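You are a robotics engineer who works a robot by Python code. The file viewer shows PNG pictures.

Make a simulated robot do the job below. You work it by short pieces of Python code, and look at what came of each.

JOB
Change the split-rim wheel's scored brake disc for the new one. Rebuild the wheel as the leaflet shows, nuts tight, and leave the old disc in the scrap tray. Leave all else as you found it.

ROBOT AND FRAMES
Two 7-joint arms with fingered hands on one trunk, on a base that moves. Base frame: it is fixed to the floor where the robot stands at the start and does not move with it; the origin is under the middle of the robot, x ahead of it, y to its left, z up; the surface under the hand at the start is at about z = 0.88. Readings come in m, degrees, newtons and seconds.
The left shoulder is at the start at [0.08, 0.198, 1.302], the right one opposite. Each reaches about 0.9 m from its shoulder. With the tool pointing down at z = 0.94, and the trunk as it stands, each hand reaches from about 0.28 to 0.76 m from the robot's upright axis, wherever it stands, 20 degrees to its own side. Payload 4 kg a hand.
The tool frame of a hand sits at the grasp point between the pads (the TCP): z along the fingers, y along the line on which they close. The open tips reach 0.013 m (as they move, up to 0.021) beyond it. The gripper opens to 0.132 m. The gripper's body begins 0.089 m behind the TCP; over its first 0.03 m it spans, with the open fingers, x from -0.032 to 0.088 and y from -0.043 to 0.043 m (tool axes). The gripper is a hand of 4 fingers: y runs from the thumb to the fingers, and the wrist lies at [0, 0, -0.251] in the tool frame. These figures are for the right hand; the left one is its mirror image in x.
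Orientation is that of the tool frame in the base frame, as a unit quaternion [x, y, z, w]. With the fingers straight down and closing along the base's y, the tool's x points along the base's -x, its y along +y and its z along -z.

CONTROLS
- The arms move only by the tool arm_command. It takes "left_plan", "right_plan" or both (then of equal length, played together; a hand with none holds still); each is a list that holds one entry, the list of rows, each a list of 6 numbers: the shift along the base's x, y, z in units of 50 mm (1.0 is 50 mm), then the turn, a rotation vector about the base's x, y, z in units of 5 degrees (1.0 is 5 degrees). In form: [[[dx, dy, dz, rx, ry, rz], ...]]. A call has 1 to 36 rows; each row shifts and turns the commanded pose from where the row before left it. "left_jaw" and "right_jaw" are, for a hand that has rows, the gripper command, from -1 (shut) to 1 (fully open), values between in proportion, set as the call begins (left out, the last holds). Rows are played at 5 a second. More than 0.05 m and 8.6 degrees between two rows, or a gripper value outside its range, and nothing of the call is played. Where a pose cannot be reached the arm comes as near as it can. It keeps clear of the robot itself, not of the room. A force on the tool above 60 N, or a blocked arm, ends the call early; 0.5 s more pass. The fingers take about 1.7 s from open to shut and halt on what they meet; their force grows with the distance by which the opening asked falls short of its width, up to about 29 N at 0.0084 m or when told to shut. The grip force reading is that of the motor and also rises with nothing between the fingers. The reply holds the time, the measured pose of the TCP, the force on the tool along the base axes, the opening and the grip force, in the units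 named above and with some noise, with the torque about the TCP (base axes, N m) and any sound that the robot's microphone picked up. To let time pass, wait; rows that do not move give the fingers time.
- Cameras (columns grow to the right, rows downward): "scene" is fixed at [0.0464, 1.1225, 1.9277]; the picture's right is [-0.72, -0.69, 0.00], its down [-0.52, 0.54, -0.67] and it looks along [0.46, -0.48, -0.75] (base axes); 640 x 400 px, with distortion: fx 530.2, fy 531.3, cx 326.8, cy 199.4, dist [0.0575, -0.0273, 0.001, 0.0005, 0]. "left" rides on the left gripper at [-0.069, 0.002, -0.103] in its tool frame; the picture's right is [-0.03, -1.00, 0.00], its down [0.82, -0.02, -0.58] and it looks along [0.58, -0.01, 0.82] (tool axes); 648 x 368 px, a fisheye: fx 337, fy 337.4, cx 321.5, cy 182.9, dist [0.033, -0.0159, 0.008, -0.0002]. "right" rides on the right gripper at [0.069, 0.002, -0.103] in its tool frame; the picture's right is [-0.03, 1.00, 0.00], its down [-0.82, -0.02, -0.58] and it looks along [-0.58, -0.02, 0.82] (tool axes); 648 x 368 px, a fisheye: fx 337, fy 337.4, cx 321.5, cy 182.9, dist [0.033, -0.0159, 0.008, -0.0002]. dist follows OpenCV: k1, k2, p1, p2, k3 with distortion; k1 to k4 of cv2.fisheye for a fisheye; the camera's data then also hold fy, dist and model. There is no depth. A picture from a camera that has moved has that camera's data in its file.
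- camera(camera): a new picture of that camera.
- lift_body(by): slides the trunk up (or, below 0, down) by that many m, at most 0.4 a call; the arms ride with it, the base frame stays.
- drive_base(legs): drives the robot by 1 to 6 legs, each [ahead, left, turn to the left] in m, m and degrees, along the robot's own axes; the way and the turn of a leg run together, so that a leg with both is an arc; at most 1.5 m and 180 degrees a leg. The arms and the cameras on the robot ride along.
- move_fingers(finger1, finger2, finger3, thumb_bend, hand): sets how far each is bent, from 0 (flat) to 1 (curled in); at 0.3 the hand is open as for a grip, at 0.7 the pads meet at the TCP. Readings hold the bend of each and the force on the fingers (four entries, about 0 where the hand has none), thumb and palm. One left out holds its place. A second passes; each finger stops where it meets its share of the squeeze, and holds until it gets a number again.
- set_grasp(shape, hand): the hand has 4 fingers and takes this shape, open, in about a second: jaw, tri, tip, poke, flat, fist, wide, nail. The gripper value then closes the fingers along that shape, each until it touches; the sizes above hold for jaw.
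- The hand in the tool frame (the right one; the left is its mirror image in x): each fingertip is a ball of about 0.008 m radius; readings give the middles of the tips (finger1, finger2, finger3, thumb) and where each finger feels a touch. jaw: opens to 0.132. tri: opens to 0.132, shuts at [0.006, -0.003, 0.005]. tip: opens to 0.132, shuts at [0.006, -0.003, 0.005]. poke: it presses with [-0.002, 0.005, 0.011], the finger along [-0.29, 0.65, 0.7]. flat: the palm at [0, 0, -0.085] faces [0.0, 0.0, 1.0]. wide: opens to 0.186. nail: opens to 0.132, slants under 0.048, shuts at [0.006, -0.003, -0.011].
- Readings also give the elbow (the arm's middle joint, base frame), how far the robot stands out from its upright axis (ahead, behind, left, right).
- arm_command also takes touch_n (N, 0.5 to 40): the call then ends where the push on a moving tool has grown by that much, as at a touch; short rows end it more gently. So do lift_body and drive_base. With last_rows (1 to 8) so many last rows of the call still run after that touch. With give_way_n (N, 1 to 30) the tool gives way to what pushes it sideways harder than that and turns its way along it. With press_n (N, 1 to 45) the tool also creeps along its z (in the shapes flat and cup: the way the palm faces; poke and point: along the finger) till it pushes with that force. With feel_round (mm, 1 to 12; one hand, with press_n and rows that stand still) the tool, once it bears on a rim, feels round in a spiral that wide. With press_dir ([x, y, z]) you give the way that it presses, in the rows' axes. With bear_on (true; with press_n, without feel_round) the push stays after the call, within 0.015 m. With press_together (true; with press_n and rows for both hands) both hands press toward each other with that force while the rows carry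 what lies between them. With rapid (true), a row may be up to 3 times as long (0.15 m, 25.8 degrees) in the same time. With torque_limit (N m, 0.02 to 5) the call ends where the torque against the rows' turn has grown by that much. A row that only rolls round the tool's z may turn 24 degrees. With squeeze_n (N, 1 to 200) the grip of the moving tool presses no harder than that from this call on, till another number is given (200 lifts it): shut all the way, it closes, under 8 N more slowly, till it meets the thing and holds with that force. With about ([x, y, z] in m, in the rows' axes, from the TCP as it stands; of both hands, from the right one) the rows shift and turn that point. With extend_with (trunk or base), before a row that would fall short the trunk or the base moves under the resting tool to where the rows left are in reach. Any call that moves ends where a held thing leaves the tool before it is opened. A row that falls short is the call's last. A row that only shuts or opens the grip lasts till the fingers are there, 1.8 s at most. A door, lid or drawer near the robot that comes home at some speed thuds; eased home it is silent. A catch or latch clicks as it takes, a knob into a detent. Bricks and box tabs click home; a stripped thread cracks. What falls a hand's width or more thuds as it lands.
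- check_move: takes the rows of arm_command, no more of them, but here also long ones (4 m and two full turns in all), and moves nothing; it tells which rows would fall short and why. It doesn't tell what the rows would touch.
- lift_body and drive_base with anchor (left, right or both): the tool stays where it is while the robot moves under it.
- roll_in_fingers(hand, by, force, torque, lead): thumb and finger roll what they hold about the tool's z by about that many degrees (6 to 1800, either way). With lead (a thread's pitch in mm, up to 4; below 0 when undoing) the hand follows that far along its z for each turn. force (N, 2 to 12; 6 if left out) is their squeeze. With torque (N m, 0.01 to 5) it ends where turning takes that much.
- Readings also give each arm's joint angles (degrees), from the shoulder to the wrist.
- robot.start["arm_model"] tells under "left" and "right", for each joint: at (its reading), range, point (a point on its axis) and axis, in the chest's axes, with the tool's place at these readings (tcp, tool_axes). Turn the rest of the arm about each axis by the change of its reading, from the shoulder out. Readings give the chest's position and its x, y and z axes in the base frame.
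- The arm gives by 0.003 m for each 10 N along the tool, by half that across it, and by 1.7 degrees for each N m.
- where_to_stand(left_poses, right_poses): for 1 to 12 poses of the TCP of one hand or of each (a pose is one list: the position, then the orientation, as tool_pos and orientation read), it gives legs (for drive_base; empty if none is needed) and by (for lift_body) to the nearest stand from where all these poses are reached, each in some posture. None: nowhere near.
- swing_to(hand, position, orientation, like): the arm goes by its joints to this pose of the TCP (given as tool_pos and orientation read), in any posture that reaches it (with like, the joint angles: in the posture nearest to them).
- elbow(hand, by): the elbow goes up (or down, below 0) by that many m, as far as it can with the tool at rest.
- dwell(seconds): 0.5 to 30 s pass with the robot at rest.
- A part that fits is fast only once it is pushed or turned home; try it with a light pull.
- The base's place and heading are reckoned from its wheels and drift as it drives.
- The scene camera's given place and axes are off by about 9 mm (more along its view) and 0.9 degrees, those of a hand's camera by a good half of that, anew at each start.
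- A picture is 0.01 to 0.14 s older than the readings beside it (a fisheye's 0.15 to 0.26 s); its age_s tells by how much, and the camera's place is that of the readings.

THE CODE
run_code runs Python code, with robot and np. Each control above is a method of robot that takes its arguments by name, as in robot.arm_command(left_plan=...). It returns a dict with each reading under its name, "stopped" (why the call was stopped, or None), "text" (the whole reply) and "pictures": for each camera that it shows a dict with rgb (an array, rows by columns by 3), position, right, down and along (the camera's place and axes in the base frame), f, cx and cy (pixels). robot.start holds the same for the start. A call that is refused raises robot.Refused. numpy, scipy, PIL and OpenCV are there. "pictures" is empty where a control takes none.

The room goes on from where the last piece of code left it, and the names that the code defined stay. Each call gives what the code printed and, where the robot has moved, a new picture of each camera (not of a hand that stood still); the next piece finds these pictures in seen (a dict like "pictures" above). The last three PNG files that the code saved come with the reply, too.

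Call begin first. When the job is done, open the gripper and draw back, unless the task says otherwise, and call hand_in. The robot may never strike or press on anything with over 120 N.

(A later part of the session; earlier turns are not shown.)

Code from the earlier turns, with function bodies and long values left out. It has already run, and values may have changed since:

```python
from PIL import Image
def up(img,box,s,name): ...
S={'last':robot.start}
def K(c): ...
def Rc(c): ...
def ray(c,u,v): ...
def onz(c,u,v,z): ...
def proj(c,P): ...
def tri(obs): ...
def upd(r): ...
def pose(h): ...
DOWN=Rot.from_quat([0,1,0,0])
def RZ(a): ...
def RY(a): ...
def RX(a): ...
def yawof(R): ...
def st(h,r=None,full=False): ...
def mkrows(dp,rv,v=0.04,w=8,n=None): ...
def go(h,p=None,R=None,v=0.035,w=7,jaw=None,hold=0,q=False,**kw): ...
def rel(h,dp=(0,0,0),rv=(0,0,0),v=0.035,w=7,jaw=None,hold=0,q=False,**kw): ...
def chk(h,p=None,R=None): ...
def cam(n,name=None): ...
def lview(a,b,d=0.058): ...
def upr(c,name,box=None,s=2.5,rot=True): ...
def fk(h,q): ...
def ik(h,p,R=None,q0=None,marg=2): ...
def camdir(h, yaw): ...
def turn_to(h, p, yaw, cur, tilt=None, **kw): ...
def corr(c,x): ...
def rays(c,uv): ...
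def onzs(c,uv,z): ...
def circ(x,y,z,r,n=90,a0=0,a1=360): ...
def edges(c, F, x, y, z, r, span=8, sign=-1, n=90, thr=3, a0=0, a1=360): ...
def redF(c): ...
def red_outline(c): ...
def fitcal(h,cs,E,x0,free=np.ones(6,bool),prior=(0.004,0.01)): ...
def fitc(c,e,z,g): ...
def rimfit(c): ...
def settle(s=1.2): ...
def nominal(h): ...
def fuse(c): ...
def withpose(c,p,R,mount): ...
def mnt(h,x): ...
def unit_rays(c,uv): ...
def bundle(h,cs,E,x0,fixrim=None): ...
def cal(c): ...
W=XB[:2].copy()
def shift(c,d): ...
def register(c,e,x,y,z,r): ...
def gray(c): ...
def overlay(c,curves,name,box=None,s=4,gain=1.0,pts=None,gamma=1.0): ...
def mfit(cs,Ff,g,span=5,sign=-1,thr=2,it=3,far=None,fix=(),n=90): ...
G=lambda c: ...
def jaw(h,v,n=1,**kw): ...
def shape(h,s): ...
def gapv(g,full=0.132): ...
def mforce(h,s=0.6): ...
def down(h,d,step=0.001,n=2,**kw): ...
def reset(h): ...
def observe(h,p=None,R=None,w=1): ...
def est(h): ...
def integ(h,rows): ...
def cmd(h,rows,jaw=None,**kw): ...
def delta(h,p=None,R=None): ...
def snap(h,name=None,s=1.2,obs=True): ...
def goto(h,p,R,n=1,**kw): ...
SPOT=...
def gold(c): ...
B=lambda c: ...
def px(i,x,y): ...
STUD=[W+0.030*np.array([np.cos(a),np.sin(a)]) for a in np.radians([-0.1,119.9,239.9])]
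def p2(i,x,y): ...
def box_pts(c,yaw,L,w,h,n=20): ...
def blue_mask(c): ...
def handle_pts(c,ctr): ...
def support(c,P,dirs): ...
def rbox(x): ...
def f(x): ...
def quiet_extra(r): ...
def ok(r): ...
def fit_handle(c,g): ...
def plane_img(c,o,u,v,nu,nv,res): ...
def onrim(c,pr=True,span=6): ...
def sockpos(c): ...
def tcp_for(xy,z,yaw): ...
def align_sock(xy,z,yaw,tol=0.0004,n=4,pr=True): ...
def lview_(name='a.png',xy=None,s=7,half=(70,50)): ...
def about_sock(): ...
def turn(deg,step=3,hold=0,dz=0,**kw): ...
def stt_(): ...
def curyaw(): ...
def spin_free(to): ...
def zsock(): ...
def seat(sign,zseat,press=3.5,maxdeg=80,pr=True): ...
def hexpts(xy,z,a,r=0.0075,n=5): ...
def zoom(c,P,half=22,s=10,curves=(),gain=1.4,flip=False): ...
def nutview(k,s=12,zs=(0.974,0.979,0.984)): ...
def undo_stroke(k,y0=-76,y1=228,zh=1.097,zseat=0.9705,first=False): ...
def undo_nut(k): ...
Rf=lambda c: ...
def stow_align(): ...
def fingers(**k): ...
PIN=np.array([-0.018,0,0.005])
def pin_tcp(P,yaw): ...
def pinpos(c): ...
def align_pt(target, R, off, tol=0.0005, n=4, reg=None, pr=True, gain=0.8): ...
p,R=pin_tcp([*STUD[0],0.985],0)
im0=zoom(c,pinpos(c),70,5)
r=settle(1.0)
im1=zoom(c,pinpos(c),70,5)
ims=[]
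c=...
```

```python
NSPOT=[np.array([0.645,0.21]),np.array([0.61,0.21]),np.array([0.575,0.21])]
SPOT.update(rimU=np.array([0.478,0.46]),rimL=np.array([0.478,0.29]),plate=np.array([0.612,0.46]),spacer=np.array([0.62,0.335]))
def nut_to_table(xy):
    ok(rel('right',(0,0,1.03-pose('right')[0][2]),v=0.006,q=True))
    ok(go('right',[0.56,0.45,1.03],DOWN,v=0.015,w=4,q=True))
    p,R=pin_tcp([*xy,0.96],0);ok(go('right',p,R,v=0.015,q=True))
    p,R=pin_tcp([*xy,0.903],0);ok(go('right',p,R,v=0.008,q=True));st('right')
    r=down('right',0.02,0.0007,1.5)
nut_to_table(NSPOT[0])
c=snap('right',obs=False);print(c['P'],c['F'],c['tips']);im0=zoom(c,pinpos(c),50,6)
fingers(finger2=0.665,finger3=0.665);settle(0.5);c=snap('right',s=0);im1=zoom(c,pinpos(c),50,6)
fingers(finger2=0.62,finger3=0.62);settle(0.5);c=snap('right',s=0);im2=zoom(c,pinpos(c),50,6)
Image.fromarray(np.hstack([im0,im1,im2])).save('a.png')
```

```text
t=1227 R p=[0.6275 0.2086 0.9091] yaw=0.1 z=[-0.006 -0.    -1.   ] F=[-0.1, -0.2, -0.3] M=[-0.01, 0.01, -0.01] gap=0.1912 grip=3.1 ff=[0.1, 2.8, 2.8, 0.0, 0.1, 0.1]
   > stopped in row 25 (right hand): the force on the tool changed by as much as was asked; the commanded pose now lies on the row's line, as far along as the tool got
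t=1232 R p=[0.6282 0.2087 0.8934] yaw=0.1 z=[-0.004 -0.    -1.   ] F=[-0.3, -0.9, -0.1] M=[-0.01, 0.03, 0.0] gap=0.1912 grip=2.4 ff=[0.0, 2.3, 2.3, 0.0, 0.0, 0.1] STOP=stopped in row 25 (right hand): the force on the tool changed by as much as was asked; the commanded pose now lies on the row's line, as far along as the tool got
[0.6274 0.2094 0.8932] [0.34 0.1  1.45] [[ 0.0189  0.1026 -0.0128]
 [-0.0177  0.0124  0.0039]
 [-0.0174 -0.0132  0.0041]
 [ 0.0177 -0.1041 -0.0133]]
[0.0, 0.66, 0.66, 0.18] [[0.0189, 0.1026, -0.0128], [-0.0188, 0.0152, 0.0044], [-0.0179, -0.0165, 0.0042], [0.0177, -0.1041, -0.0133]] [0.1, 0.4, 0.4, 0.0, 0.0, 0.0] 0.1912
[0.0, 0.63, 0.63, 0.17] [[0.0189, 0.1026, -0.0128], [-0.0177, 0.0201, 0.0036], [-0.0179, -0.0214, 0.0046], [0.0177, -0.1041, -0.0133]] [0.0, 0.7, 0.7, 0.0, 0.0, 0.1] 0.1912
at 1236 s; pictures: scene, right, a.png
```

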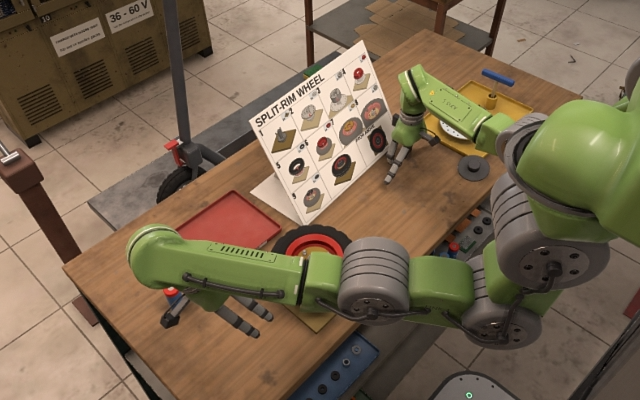

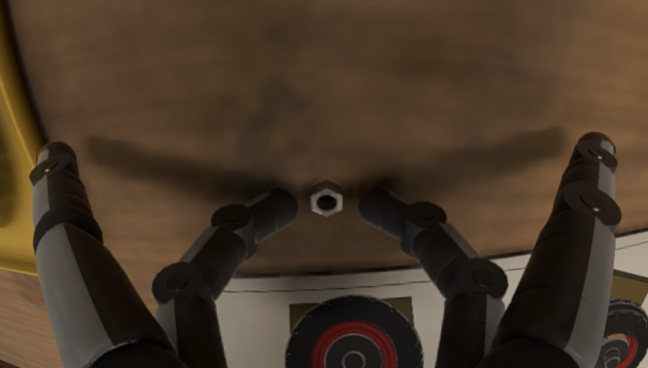

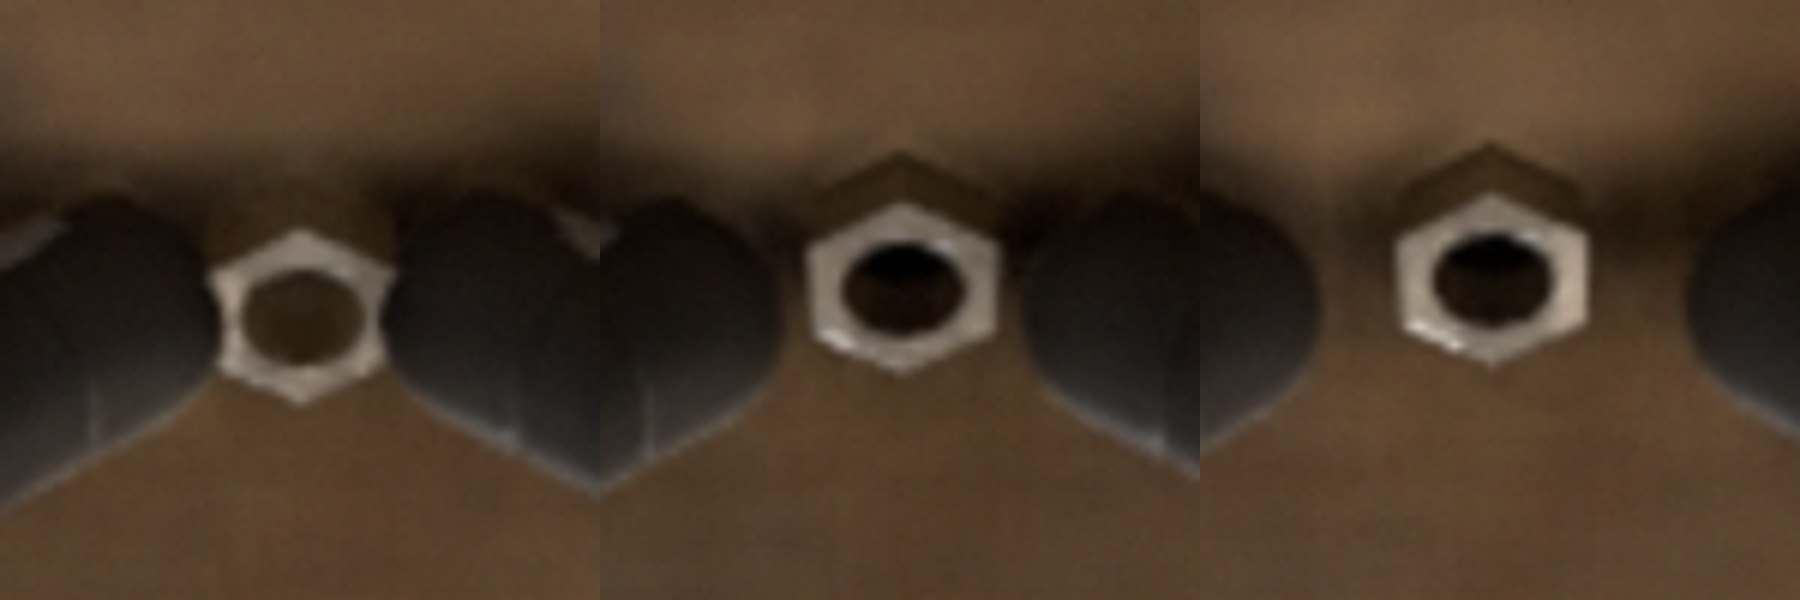

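```python
fingers(finger2=0.75,finger3=0.75);r=settle(1.2);st('right',full=True);print(r['right_mean force'],r.get('right_touch'))
c=snap('right',s=0);ims=[zoom(c,pinpos(c),50,6)]
for dz in [0.004,0.006]:
    ok(rel('right',(0,0,dz),v=0.001,hold=1,q=True));c=snap('right',s=0.5,obs=False);st('right');print(S['last'].get('right_touch'),c['tips'][1:3])
    ims.append(zoom(c,pinpos(c),50,6))
Image.fromarray(np.hstack(ims)).save('a.png')
```

```text
[0.0, 0.67, 0.67, 0.17] [[0.0189, 0.1026, -0.0128], [-0.0187, 0.0147, 0.0029], [-0.0176, -0.015, 0.0031], [0.0177, -0.1041, -0.0133]] [0.0, 0.1, 0.1, 0.0, 0.1, 0.1] 0.1912
t=1238 R p=[0.6272 0.2104 0.8926] yaw=0.0 z=[-0.002  0.002 -1.   ] F=[0.0, -0.2, -0.1] M=[0.0, 0.01, 0.01] gap=0.1913 grip=0.1 ff=[0.0, 0.0, 0.0, 0.0, 0.1, 0.0] q=[6.1, 13.9, 30.5, 47.5, 143.5, 112.1, 46.6] elb=[0.3219, 0.2458, 1.1697] tips=[[0.0189, 0.1026, -0.0128], [-0.0187, 0.0147, 0.0029], [-0.0176, -0.015, 0.0031], [0.0177, -0.1041, -0.0133]] bend=[0.0, 0.67, 0.67, 0.18]
[-0.14, -0.08, 0.05] None
t=1240 R p=[0.6261 0.2097 0.8962] yaw=0.0 z=[-0.002  0.002 -1.   ] F=[-0.2, 0.4, 0.0] M=[-0.04, -0.03, -0.03] gap=0.1913 grip=0.1 ff=[0.0, 0.1, 0.1, 0.0, 0.0, 0.0]
None [[-0.0187  0.0147  0.0029]
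 [-0.0176 -0.015   0.0031]]
t=1242 R p=[0.6263 0.2094 0.9022] yaw=0.0 z=[-0.002  0.002 -1.   ] F=[-0.5, -0.2, -0.1] M=[0.01, -0.02, 0.03] gap=0.1913 grip=0.1 ff=[0.0, 0.1, 0.0, 0.1, 0.0, 0.0]
None [[-0.0187  0.0147  0.0029]
 [-0.0176 -0.015   0.0031]]
at 1242 s; pictures: scene, right, a.png
```

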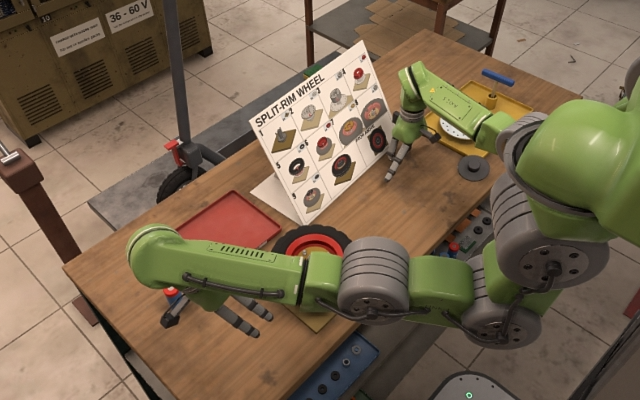

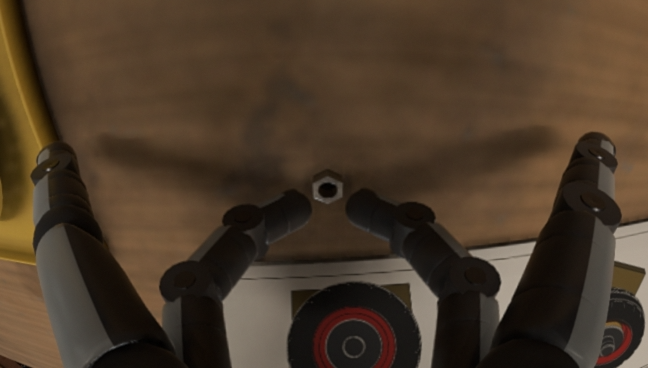

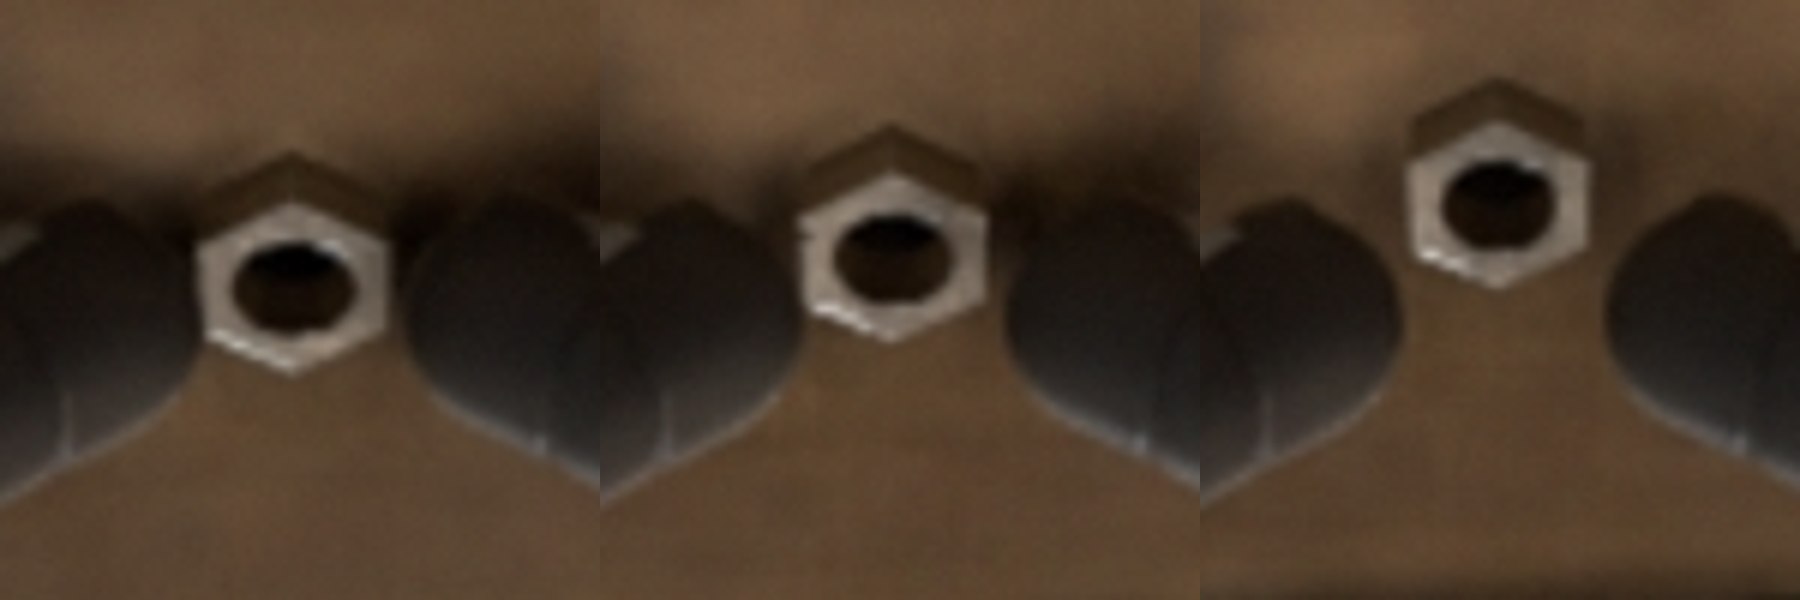

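```python
fingers(finger2=0.655,finger3=0.655)
r=down('right',0.014,0.0006,1.2);print(mforce('right'))
for i in range(3):
    fingers(finger2=0.75,finger3=0.75);r=settle(0.6);print(r['right_mean force'],r.get('right_touch'),r['right_finger forces'])
    if min(r['right_finger forces'][1:3])>2: break
c=snap('right',s=0);ims=[zoom(c,pinpos(c),50,6)]
for dz in [0.004,0.006]:
    ok(rel('right',(0,0,dz),v=0.001,hold=1,q=True));c=snap('right',s=0.5,obs=False);st('right');print(S['last'].get('right_touch'),c['tips'][1:3])
    ims.append(zoom(c,pinpos(c),50,6))
Image.fromarray(np.hstack(ims)).save('a.png')
```

```text
[0.0, 0.65, 0.65, 0.18] [[0.0189, 0.1026, -0.0128], [-0.0185, 0.0161, 0.0048], [-0.0179, -0.0157, 0.005], [0.0177, -0.1041, -0.0133]] [0.1, 0.0, 0.0, 0.1, 0.0, 0.0] 0.1913
   > stopped in row 18 (right hand): the force on the tool changed by as much as was asked; the commanded pose now lies on the row's line, as far along as the tool got
t=1247 R p=[0.6279 0.2099 0.8939] yaw=0.0 z=[-0.002  0.002 -1.   ] F=[-0.3, -0.7, -0.5] M=[-0.02, -0.02, 0.01] gap=0.1913 grip=0.1 ff=[0.0, 0.0, 0.0, 0.1, 0.0, 0.0] STOP=stopped in row 18 (right hand): the force on the tool changed by as much as was asked; the commanded pose now lies on the row's line, as far along as the tool got
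[-0.15  0.07 -0.12]
[0.0, 0.7, 0.7, 0.19] [[0.0189, 0.1026, -0.0128], [-0.0184, 0.0091, 0.0028], [-0.0181, -0.0089, 0.0029], [0.0177, -0.1041, -0.0133]] [0.0, 2.2, 0.7, 0.1, 0.0, 0.1] 0.1912
[0.29, 0.24, 2.76] [None, [-0.0182, 0.0065, 0.0094], [-0.0178, -0.0057, 0.0092], None] [0.0, 1.9, 1.1, 0.0, 0.0, 0.1]
[0.0, 0.7, 0.71, 0.19] [[0.0189, 0.1026, -0.0128], [-0.018, 0.0107, 0.0016], [-0.0178, -0.0074, 0.0012], [0.0177, -0.1041, -0.0133]] [0.1, 3.3, 3.7, 0.0, 0.0, 0.1] 0.1912
[0.53, -0.58, 2.44] [None, [-0.0181, 0.0068, 0.0096], [-0.0171, -0.0061, 0.0094], None] [0.0, 3.3, 3.7, 0.0, 0.0, 0.0]
t=1253 R p=[0.6292 0.2094 0.8976] yaw=0.0 z=[-0.002  0.002 -1.   ] F=[0.5, 0.8, 0.3] M=[0.0, 0.0, 0.01] gap=0.1912 grip=2.5 ff=[0.0, 2.3, 2.3, 0.1, 0.0, 0.0]
[None, [-0.0181, 0.0074, 0.0103], [-0.0183, -0.0059, 0.0108], None] [[-0.018   0.0107  0.0016]
 [-0.0178 -0.0074  0.0012]]
t=1255 R p=[0.6275 0.2114 0.9043] yaw=0.0 z=[-0.002  0.002 -1.   ] F=[-0.1, -0.2, -0.7] M=[0.02, -0.01, -0.01] gap=0.1912 grip=2.5 ff=[0.1, 2.3, 2.3, 0.0, 0.0, 0.0]
[None, [-0.0174, 0.0069, 0.011], [-0.0179, -0.006, 0.0111], None] [[-0.018   0.0107  0.0016]
 [-0.0178 -0.0074  0.0012]]
at 1255 s; pictures: scene, a.png
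```

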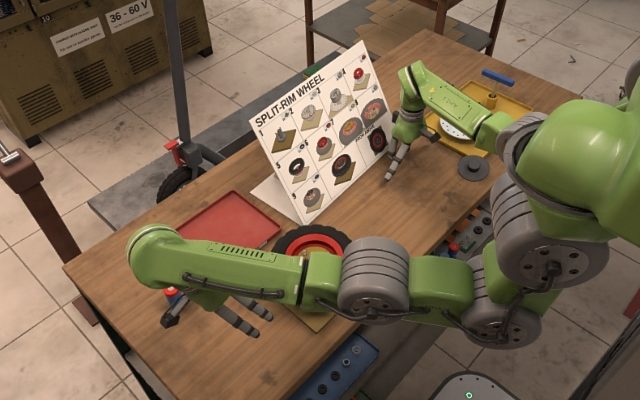

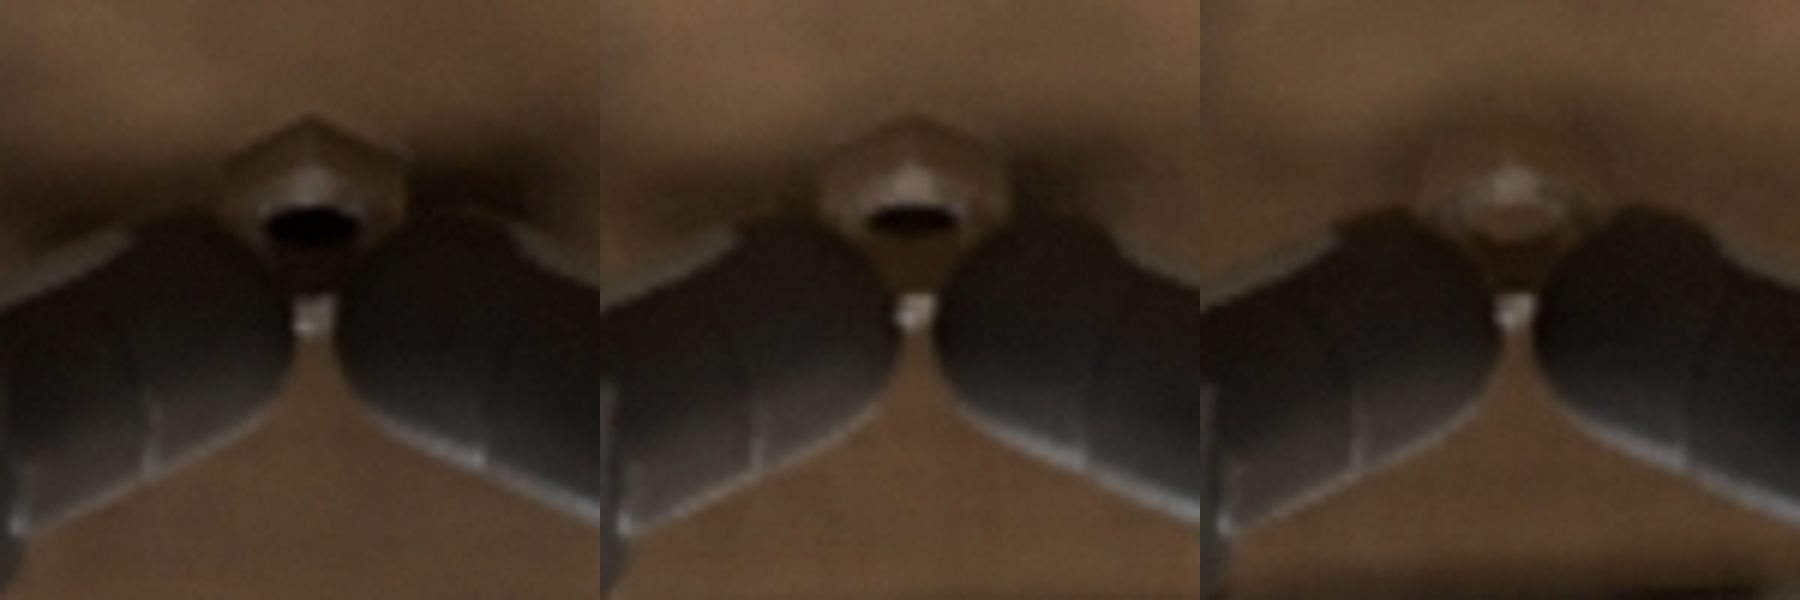

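```python
c=snap('right','nuthold_test',s=0)
r=down('right',0.014,0.0006,1.2)
fingers(finger2=0.62,finger3=0.62);settle(0.6)
ok(rel('right',(0,0,0.02),v=0.004,q=True));c=snap('right');ims=[zoom(c,[*NSPOT[0],0.887],50,6)]
def nut_from_stud(k,yaw):
    ok(rel('right',(0,0,1.04-pose('right')[0][2]),v=0.02,q=True))
    ok(go('right',[0.56,0.45,1.04],RZ(yaw)*DOWN,q=True))
    fingers(finger2=0.645,finger3=0.645)
    p,R=pin_tcp([*STUD[k],1.02],yaw);ok(go('right',p,R,q=True))
    p,R=pin_tcp([*STUD[k],0.991],yaw);ok(go('right',p,R,v=0.005,touch_n=3,q=True))
    c,e=align_pt([*STUD[k],0.991],R,PIN,tol=0.0006)
    r=down('right',pinpos(c)[2]-0.9745,0.0008,1.5)
    c=onrim(snap('right',obs=False));print(pinpos(c),c['F']);ims.append(zoom(c,pinpos(c),50,6))
    if c['P'][2]>0.9845: raise RuntimeError('stopped high')
    for i in range(3):
        fingers(finger2=0.75,finger3=0.75);r=settle(0.6);print(r['right_mean force'],r.get('right_touch'),r['right_finger forces'])
        if min(r['right_finger forces'][1:3])>2: break
    for dz in [0.004,0.014]:
        ok(rel('right',(0,0,dz),v=0.001,hold=1,q=True));c=snap('right',s=0.5,obs=False);st('right')
    ims.append(zoom(c,pinpos(c),50,6))
nut_from_stud(1,-60)
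Image.fromarray(np.hstack(ims)).save('a.png')
```

```text
> stopped in row 16 (right hand): the force on the tool changed by as much as was asked; the commanded pose now lies on the row's line, as far along as the tool got
t=1259 R p=[0.6289 0.2094 0.8964] yaw=0.0 z=[-0.002  0.002 -1.   ] F=[0.6, 0.2, -0.5] M=[0.0, -0.01, -0.03] gap=0.1912 grip=2.9 ff=[0.1, 2.5, 2.8, 0.0, 0.1, 0.0] STOP=stopped in row 16 (right hand): the force on the tool changed by as much as was asked; the commanded pose now lies on the row's line, as far along as the tool got
[0.0, 0.63, 0.63, 0.18] [[0.0189, 0.1026, -0.0128], [-0.018, 0.0212, 0.0047], [-0.0172, -0.02, 0.0048], [0.0177, -0.1041, -0.0133]] [0.0, 0.0, 0.1, 0.0, 0.0, 0.1] 0.1911
[0.0, 0.64, 0.64, 0.17] [[0.0189, 0.1026, -0.0128], [-0.018, 0.0181, 0.0053], [-0.0183, -0.0176, 0.0051], [0.0177, -0.1041, -0.0133]] [0.0, 0.1, 0.0, 0.0, 0.0, 0.0] 0.1913
  err [-0.26  0.46  0.95] rot [ 0.37 -0.04 -0.2 ]
   > stopped in row 20 (right hand): the force on the tool changed by as much as was asked; the commanded pose now lies on the row's line, as far along as the tool got
t=1278 R p=[0.5175 0.6936 0.9829] yaw=-59.8 z=[ 0.    -0.007 -1.   ] F=[0.8, -0.3, 0.6] M=[0.0, 0.04, -0.03] gap=0.1913 grip=0.2 ff=[0.0, 0.1, 0.4, 0.0, 0.1, 0.0] STOP=stopped in row 20 (right hand): the force on the tool changed by as much as was asked; the commanded pose now lies on the row's line, as far along as the tool got
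reg [-0.14 -0.22  0.88] 72 0.085 TCP [0.5169 0.6939 0.9838]
[0.5259 0.6783 0.9789] [0.18 0.05 0.06]
[0.0, 0.68, 0.68, 0.18] [[0.0189, 0.1026, -0.0128], [-0.018, 0.0128, 0.0033], [-0.0183, -0.013, 0.0043], [0.0177, -0.1041, -0.0133]] [0.0, 2.3, 2.3, 0.0, 0.1, 0.1] 0.191
[0.17, 0.04, 0.22] [None, [-0.0193, 0.006, 0.0053], [-0.0174, -0.007, 0.0052], None] [0.0, 2.3, 2.2, 0.0, 0.1, 0.0]
t=1283 R p=[0.5171 0.6936 0.988 ] yaw=-60.0 z=[-0.001 -0.006 -1.   ] F=[-0.1, 0.0, -0.8] M=[-0.02, -0.01, 0.03] gap=0.191 grip=2.8 ff=[0.1, 2.3, 2.2, 0.0, 0.0, 0.1]
t=1286 R p=[0.5162 0.693  1.0015] yaw=-59.8 z=[-0.    -0.004 -1.   ] F=[0.0, -0.1, 0.3] M=[-0.01, 0.01, 0.04] gap=0.191 grip=2.3 ff=[0.0, 2.3, 2.3, 0.0, 0.0, 0.1]
at 1286 s; pictures: scene, right, a.png
```

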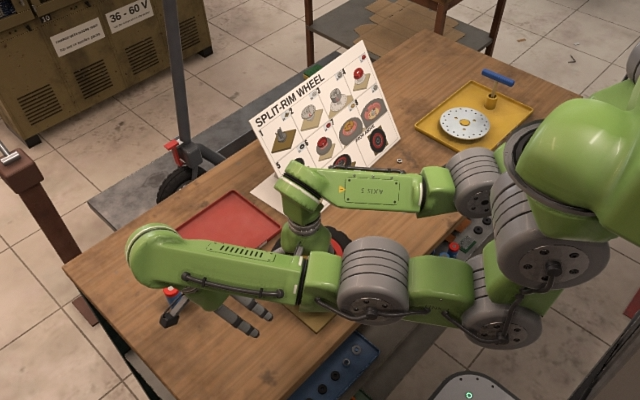

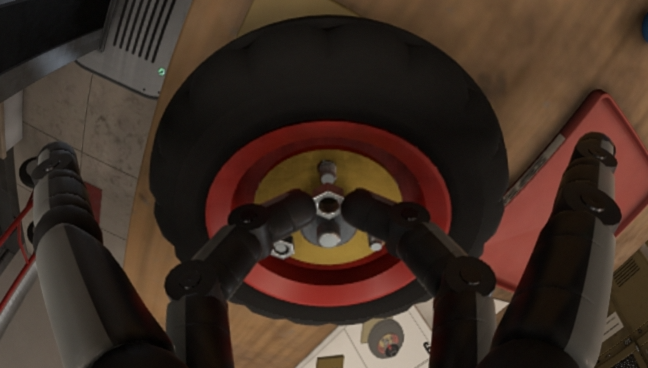

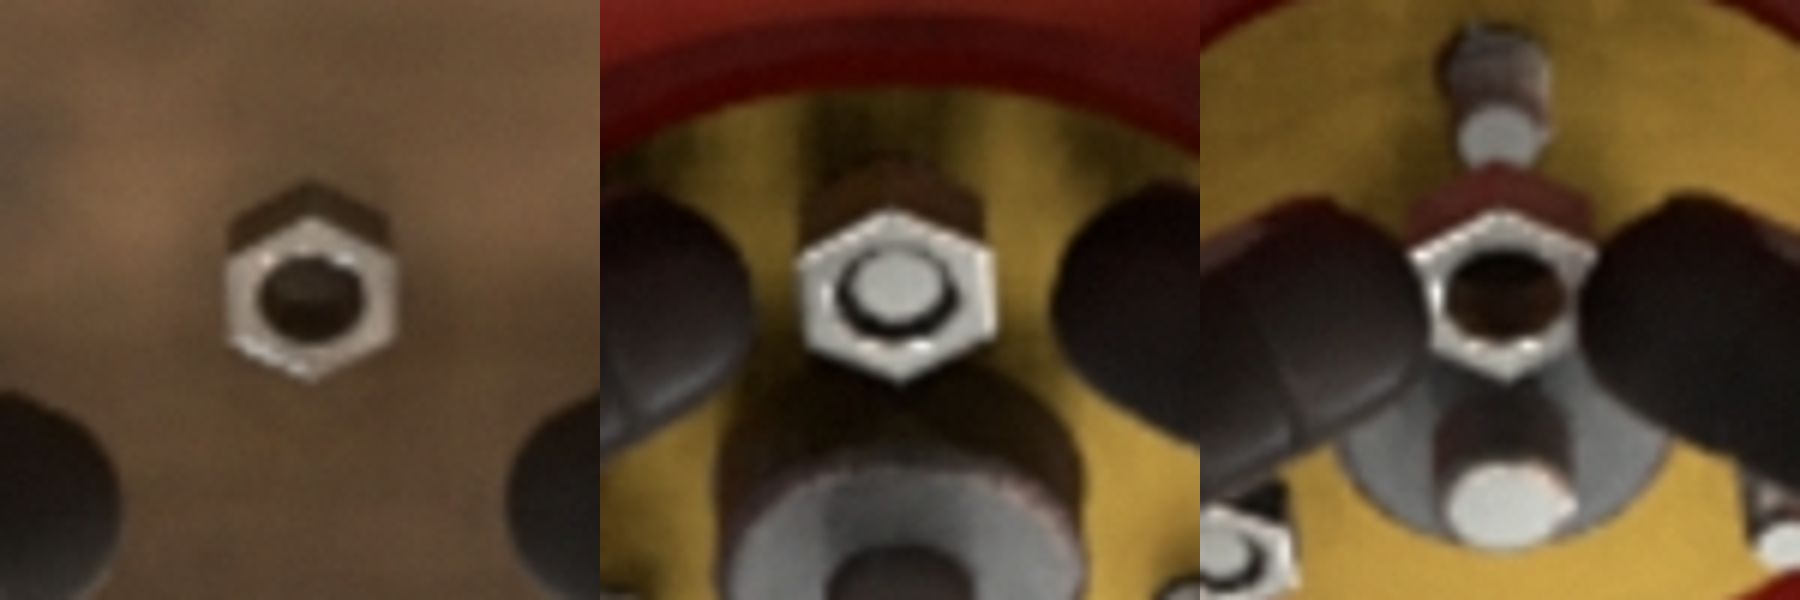

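```python
ims=[]
def release_nut(k):
    c=snap('right',obs=False);print(c['P'],c['F'])
    if c['P'][2]>0.8985: raise RuntimeError('not on table')
    fingers(finger2=0.665,finger3=0.665);settle(0.5);fingers(finger2=0.63,finger3=0.63);settle(0.5)
    ok(rel('right',(0,0,0.025),v=0.004,q=True));c=snap('right');ims.append(zoom(c,[*NSPOT[1],0.887],100,3))
nut_to_table(NSPOT[1]);release_nut(1)
nut_from_stud(2,60)
nut_to_table(NSPOT[2]);release_nut(2)
Image.fromarray(np.vstack([np.hstack(ims[:2]),np.hstack(ims[2:])])).save('a.png')
```

```text
t=1298 R p=[0.5926 0.2118 0.9087] yaw=-0.1 z=[ 0.002  0.002 -1.   ] F=[0.6, 0.0, -1.1] M=[-0.02, 0.0, 0.02] gap=0.191 grip=2.2 ff=[0.0, 2.1, 2.3, 0.0, 0.1, 0.0]
   > stopped in row 26 (right hand): the force on the tool changed by as much as was asked; the commanded pose now lies on the row's line, as far along as the tool got
t=1304 R p=[0.5928 0.2096 0.8948] yaw=-0.1 z=[ 0.004  0.002 -1.   ] F=[-0.3, -0.1, 1.5] M=[-0.02, -0.06, -0.01] gap=0.1914 grip=1.9 ff=[0.1, 2.1, 1.9, 0.1, 0.0, 0.0] STOP=stopped in row 26 (right hand): the force on the tool changed by as much as was asked; the commanded pose now lies on the row's line, as far along as the tool got
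[0.5928 0.2103 0.8944] [-0.04  0.03  1.25]
[0.0, 0.66, 0.67, 0.18] [[0.0189, 0.1026, -0.0128], [-0.0183, 0.0137, 0.0051], [-0.018, -0.0123, 0.0052], [0.0177, -0.1041, -0.0133]] [0.1, 0.1, 2.0, 0.0, 0.0, 0.1] 0.1913
[0.0, 0.63, 0.64, 0.16] [[0.0189, 0.1026, -0.0128], [-0.0186, 0.0194, 0.0037], [-0.0176, -0.0185, 0.0035], [0.0177, -0.1041, -0.0133]] [0.1, 0.7, 0.5, 0.0, 0.0, 0.0] 0.1915
   > stopped in row 2 (right hand): the held thing left the tool; the commanded pose is now the measured one
Traceback (most recent call last):
  File "code58", line 8, in <module>
    nut_to_table(NSPOT[1]);release_nut(1)
                           ~~~~~~~~~~~^^^
  File "code58", line 7, in release_nut
    ok(rel('right',(0,0,0.025),v=0.004,q=True));c=snap('right');ims.append(zoom(c,[*NSPOT[1],0.887],100,3))
    ~~^^^^^^^^^^^^^^^^^^^^^^^^^^^^^^^^^^^^^^^^^
  File "code30", line 9, in ok
    if r['stopped'] or 'out of reach' in r['text']: raise RuntimeError('unexpected: '+str(r['stopped']))
                                                    ^^^^^^^^^^^^^^^^^^^^^^^^^^^^^^^^^^^^^^^^^^^^^^^^^^^^
RuntimeError: unexpected: stopped in row 2 (right hand): the held thing left the tool; the commanded pose is now the measured one
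at 1310 s; pictures: scene, right
```

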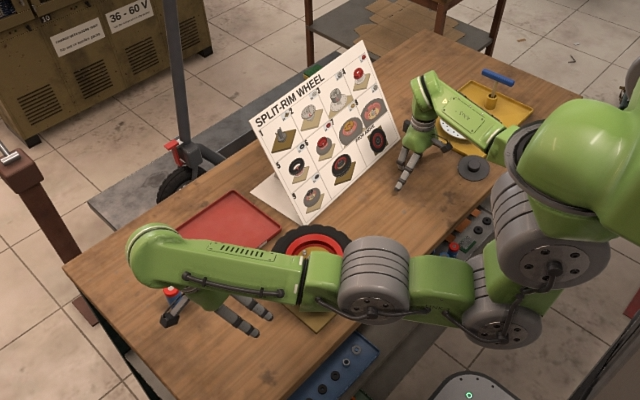

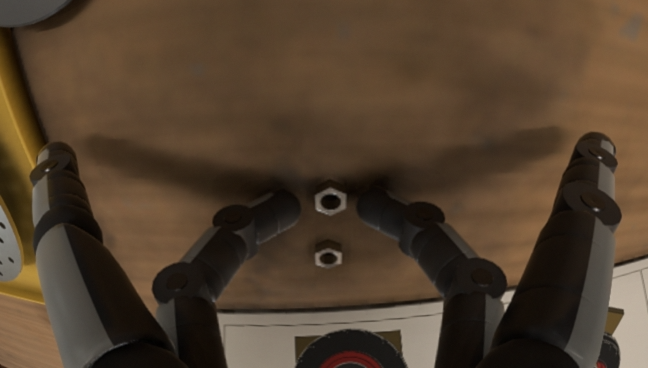

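```python
def release_nut(k):
    c=snap('right',obs=False);print(c['P'],c['F'])
    if c['P'][2]>0.8985: raise RuntimeError('not on table')
    fingers(finger2=0.665,finger3=0.665);settle(0.5);fingers(finger2=0.63,finger3=0.63);settle(0.5)
    r=rel('right',(0,0,0.008),v=0.002,q=True)
    ok(rel('right',(0,0,0.02),v=0.004,q=True));c=snap('right');ims.append(zoom(c,[*NSPOT[1],0.887],100,3))
ok(rel('right',(0,0,0.025),v=0.004,q=True))
ims=[]
nut_from_stud(2,60)
nut_to_table(NSPOT[2]);release_nut(2)
Image.fromarray(np.hstack(ims)).save('a.png')
```

```text
> stopped in row 2 (right hand): the held thing left the tool; the commanded pose is now the measured one
Traceback (most recent call last):
  File "code59", line 8, in <module>
    ok(rel('right',(0,0,0.025),v=0.004,q=True))
    ~~^^^^^^^^^^^^^^^^^^^^^^^^^^^^^^^^^^^^^^^^^
  File "code30", line 9, in ok
    if r['stopped'] or 'out of reach' in r['text']: raise RuntimeError('unexpected: '+str(r['stopped']))
                                                    ^^^^^^^^^^^^^^^^^^^^^^^^^^^^^^^^^^^^^^^^^^^^^^^^^^^^
RuntimeError: unexpected: stopped in row 2 (right hand): the held thing left the tool; the commanded pose is now the measured one
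at 1311 s; pictures: scene
```

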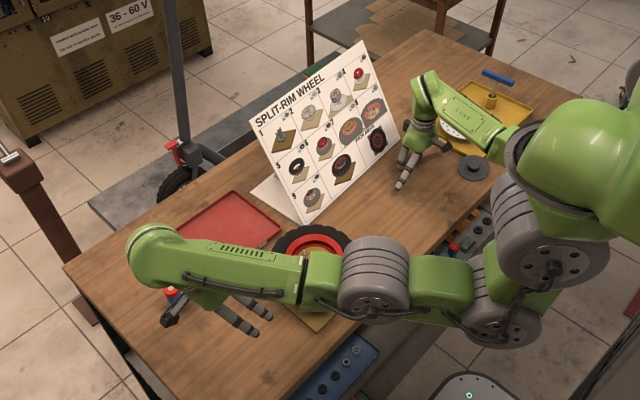

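```python
st('right',full=True)
for i in range(4):
    r=rel('right',(0,0,0.006),v=0.003)
    if pose('right')[0][2]>0.912: break
```

```text
t=1311 R p=[0.5918 0.2098 0.8952] yaw=-0.1 z=[ 0.002  0.002 -1.   ] F=[-0.5, -0.5, 0.9] M=[-0.01, 0.0, 0.0] gap=0.1914 grip=0.3 ff=[0.1, 0.0, 0.3, 0.0, 0.0, 0.1] q=[6.6, 4.6, 34.1, 56.5, 141.1, 116.8, 43.7] elb=[0.2847, 0.2473, 1.1559] tips=[[0.0189, 0.1026, -0.0128], [-0.018, 0.0198, 0.005], [-0.0185, -0.0187, 0.0059], [0.0177, -0.1041, -0.0133]] bend=[0.0, 0.63, 0.63, 0.16] STOP=stopped in row 2 (right hand): the held thing left the tool; the commanded pose is now the measured one
t=1312 R p=[0.5927 0.2115 0.9005] yaw=-0.1 z=[ 0.002  0.002 -1.   ] F=[0.0, 0.0, 0.2] M=[-0.02, 0.0, 0.01] gap=0.1914 grip=0.1 ff=[0.0, 0.1, 0.1, 0.0, 0.0, 0.0]
t=1312 R p=[0.5914 0.2108 0.908 ] yaw=-0.1 z=[ 0.004  0.002 -1.   ] F=[0.0, -0.5, -0.3] M=[0.01, 0.0, -0.01] gap=0.1914 grip=0.0 ff=[0.1, 0.1, 0.0, 0.0, 0.0, 0.0]
t=1313 R p=[0.5923 0.2108 0.914 ] yaw=-0.1 z=[ 0.002  0.002 -1.   ] F=[-0.2, -0.1, 0.1] M=[0.01, -0.02, 0.02] gap=0.1914 grip=0.1 ff=[0.0, 0.0, 0.1, 0.0, 0.0, 0.1]
at 1313 s; pictures: scene, right
```

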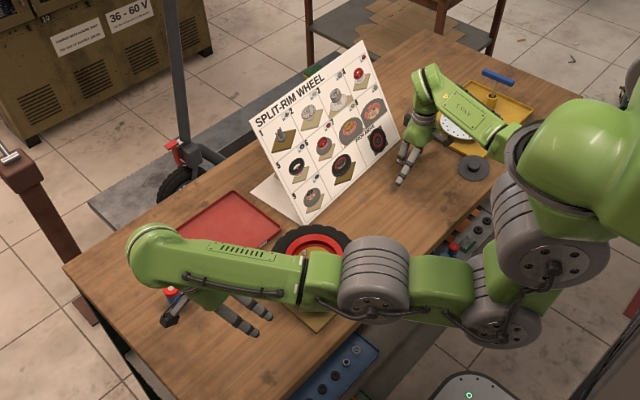

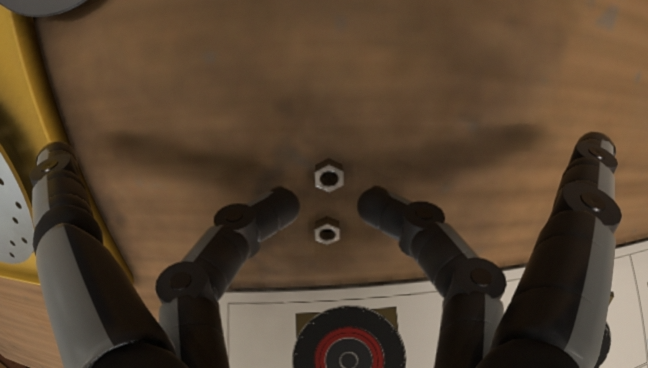

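```python
def lift_free(dz,h='right'):
    z1=pose(h)[0][2]+dz
    for i in range(6):
        r=rel(h,(0,0,z1-pose(h)[0][2]),v=0.003,q=True)
        if not r['stopped']: return r
        if 'left the tool' not in r['stopped']: raise RuntimeError(r['stopped'])
    raise RuntimeError('cannot lift')
def release_nut(k):
    c=snap('right',obs=False);print(c['P'],c['F'])
    if c['P'][2]>0.8985: raise RuntimeError('not on table')
    fingers(finger2=0.665,finger3=0.665);settle(0.5);fingers(finger2=0.63,finger3=0.63);settle(0.5)
    lift_free(0.028);c=snap('right');ims.append(zoom(c,[*NSPOT[1],0.887],100,3))
ims=[]
nut_from_stud(2,60)
nut_to_table(NSPOT[2]);release_nut(2)
Image.fromarray(np.hstack(ims)).save('a.png')
```

```text
[0.0, 0.64, 0.64, 0.17] [[0.0189, 0.1026, -0.0128], [-0.0182, 0.0178, 0.0047], [-0.0186, -0.0187, 0.0052], [0.0177, -0.1041, -0.0133]] [0.0, 0.0, 0.1, 0.0, 0.0, 0.1] 0.1914
  err [-0.39 -0.54  0.42] rot [ 0.02 -0.22 -0.03]
  err [-0.38 -0.58  0.43] rot [ 0.01 -0.22 -0.03]
  err [-0.38 -0.58  0.45] rot [ 0.02 -0.22 -0.03]
  err [-0.25  0.09  0.11] rot [ 0.09 -0.24  0.02]
   > stopped in row 20 (right hand): the force on the tool changed by as much as was asked; the commanded pose now lies on the row's line, as far along as the tool got
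t=1332 R p=[0.5167 0.6106 0.9825] yaw=60.0 z=[-0.004 -0.    -1.   ] F=[-1.6, -0.1, 0.3] M=[-0.01, -0.01, 0.01] gap=0.1914 grip=0.1 ff=[0.0, 0.0, 0.0, 0.0, 0.0, 0.0] STOP=stopped in row 20 (right hand): the force on the tool changed by as much as was asked; the commanded pose now lies on the row's line, as far along as the tool got
reg [-0.19 -0.53  0.81] 73 0.092 TCP [0.517  0.6107 0.9839]
[0.526  0.6263 0.9789] [-0.11  0.34  0.17]
[0.0, 0.67, 0.68, 0.18] [[0.0189, 0.1026, -0.0128], [-0.0182, 0.013, 0.0043], [-0.0186, -0.0135, 0.0038], [0.0177, -0.1041, -0.0133]] [0.0, 2.4, 2.6, 0.1, 0.1, 0.0] 0.1909
[0.03, -0.32, 0.3] [None, [-0.0189, 0.0059, 0.0055], [-0.0189, -0.0063, 0.0045], None] [0.0, 2.5, 2.5, 0.0, 0.0, 0.1]
t=1337 R p=[0.5164 0.61   0.9858] yaw=60.0 z=[-0.004 -0.    -1.   ] F=[-0.5, 0.7, -1.2] M=[0.0, 0.02, -0.01] gap=0.1909 grip=2.3 ff=[0.0, 2.4, 2.4, 0.0, 0.0, 0.0]
t=1340 R p=[0.5153 0.6104 1.0004] yaw=60.0 z=[-0.004 -0.    -1.   ] F=[-0.4, -0.5, 0.5] M=[0.02, 0.01, 0.0] gap=0.1909 grip=2.3 ff=[0.1, 2.4, 2.4, 0.0, 0.1, 0.0]
t=1353 R p=[0.5558 0.2109 0.9097] yaw=0.1 z=[ 0.008 -0.002 -1.   ] F=[-0.2, 0.9, -0.2] M=[0.02, 0.0, 0.01] gap=0.1909 grip=2.0 ff=[0.0, 2.3, 2.3, 0.0, 0.1, 0.1]
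   > stopped in row 25 (right hand): the force on the tool changed by as much as was asked; the commanded pose now lies on the row's line, as far along as the tool got
t=1358 R p=[0.556  0.2103 0.8938] yaw=0.1 z=[ 0.008 -0.002 -1.   ] F=[0.0, -0.1, -0.1] M=[-0.01, 0.01, 0.01] gap=0.1909 grip=2.3 ff=[0.0, 2.3, 2.0, 0.0, 0.0, 0.0] STOP=stopped in row 25 (right hand): the force on the tool changed by as much as was asked; the commanded pose now lies on the row's line, as far along as the tool got
[0.5565 0.2107 0.8935] [ 0.03  0.08 -0.08]
[0.0, 0.66, 0.66, 0.18] [[0.0189, 0.1026, -0.0128], [-0.0183, 0.014, 0.0057], [-0.0176, -0.0154, 0.0049], [0.0177, -0.1041, -0.0133]] [0.0, 2.7, 0.0, 0.0, 0.0, 0.1] 0.1909
[0.0, 0.64, 0.63, 0.17] [[0.0189, 0.1026, -0.0128], [-0.018, 0.0177, 0.0063], [-0.0181, -0.0205, 0.0063], [0.0177, -0.1041, -0.0133]] [0.0, 2.8, 0.5, 0.0, 0.0, 0.0] 0.1914
at 1367 s; pictures: scene, right, a.png
```

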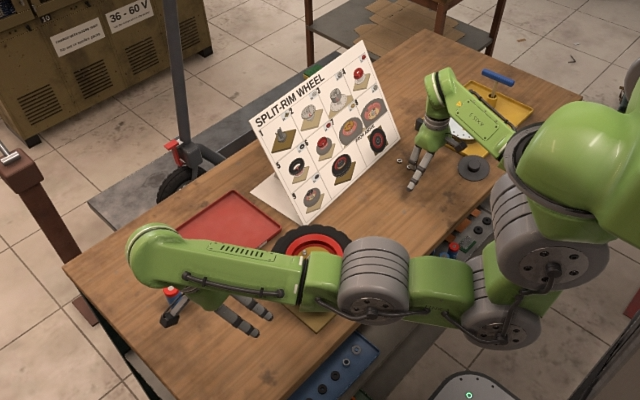

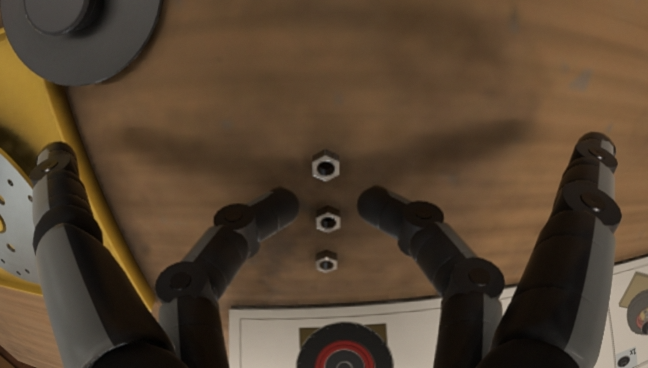

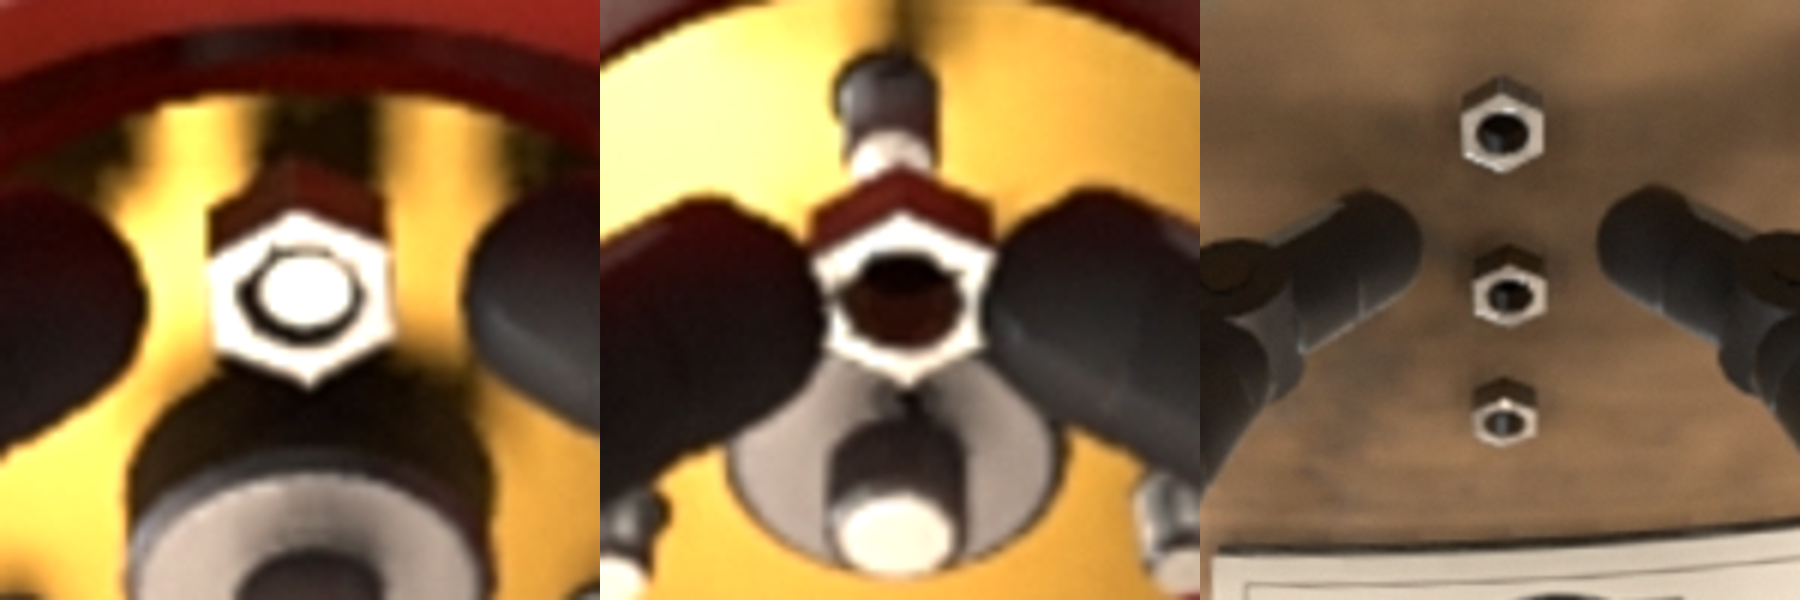

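```python
ok(rel('right',(0,0,0.12),v=0.02,q=True))
jaw('right',None,1,squeeze_n=200);shape('right','jaw');jaw('right',1,2)
ok(go('right',[0.55,0.45,1.04],DOWN,q=True))
ok(go('right',[*W,1.03],RZ(90)*DOWN,q=True))
ok(go('left',[0.541,0.80,1.0],RX(-35)*RZ(90)*DOWN))
ok(go('right',[*W,1.005],RZ(90)*DOWN,v=0.005,q=True))
c,e=align_pt([*W,1.005],RZ(90)*DOWN,[0,0,0])
r=down('right',0.025,0.0007,1.5)
c=onrim(snap('right',obs=False));print(c['F'],c['P']+c['R'].apply(c['tips']))
cl=snap('left',s=0)
upr(cl,'a.png',(150,80,500,300),4)
```

```text
t=1378 L p=[0.5397 0.7962 1.0111] yaw=89.7 z=[-0.    -0.578 -0.816] F=[-0.9, 0.4, 0.3] M=[-0.03, -0.02, 0.03] gap=0.1321 grip=0.0 ff=[0.0, 0.0, 0.1, 0.0, 0.0, 0.0]
  err [ 0.13  1.1  -0.47] rot [ 0.29 -0.1   0.06]
  err [ 0.25 -0.21 -0.56] rot [ 0.32 -0.1   0.07]
   > stopped in row 13 (right hand): the force on the tool changed by as much as was asked; the commanded pose now lies on the row's line, as far along as the tool got
t=1385 R p=[0.5411 0.6534 0.9979] yaw=90.0 z=[-0.001 -0.004 -1.   ] F=[0.3, 0.1, 0.6] M=[-0.03, -0.04, -0.01] gap=0.132 grip=0.0 ff=[0.1, 0.1, 0.1, 0.0, 0.0, 0.0] STOP=stopped in row 13 (right hand): the force on the tool changed by as much as was asked; the commanded pose now lies on the row's line, as far along as the tool got
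reg [ 0.15 -0.21 -0.47] 82 0.041 TCP [0.5408 0.6527 0.9996]
[0.15 0.17 0.02] [[0.4669 0.635  0.9947]
 [0.4669 0.6717 0.9941]
 [0.6146 0.6696 0.9948]
 [0.6141 0.6347 0.9942]]
at 1386 s; pictures: scene, right, left, a.png
```

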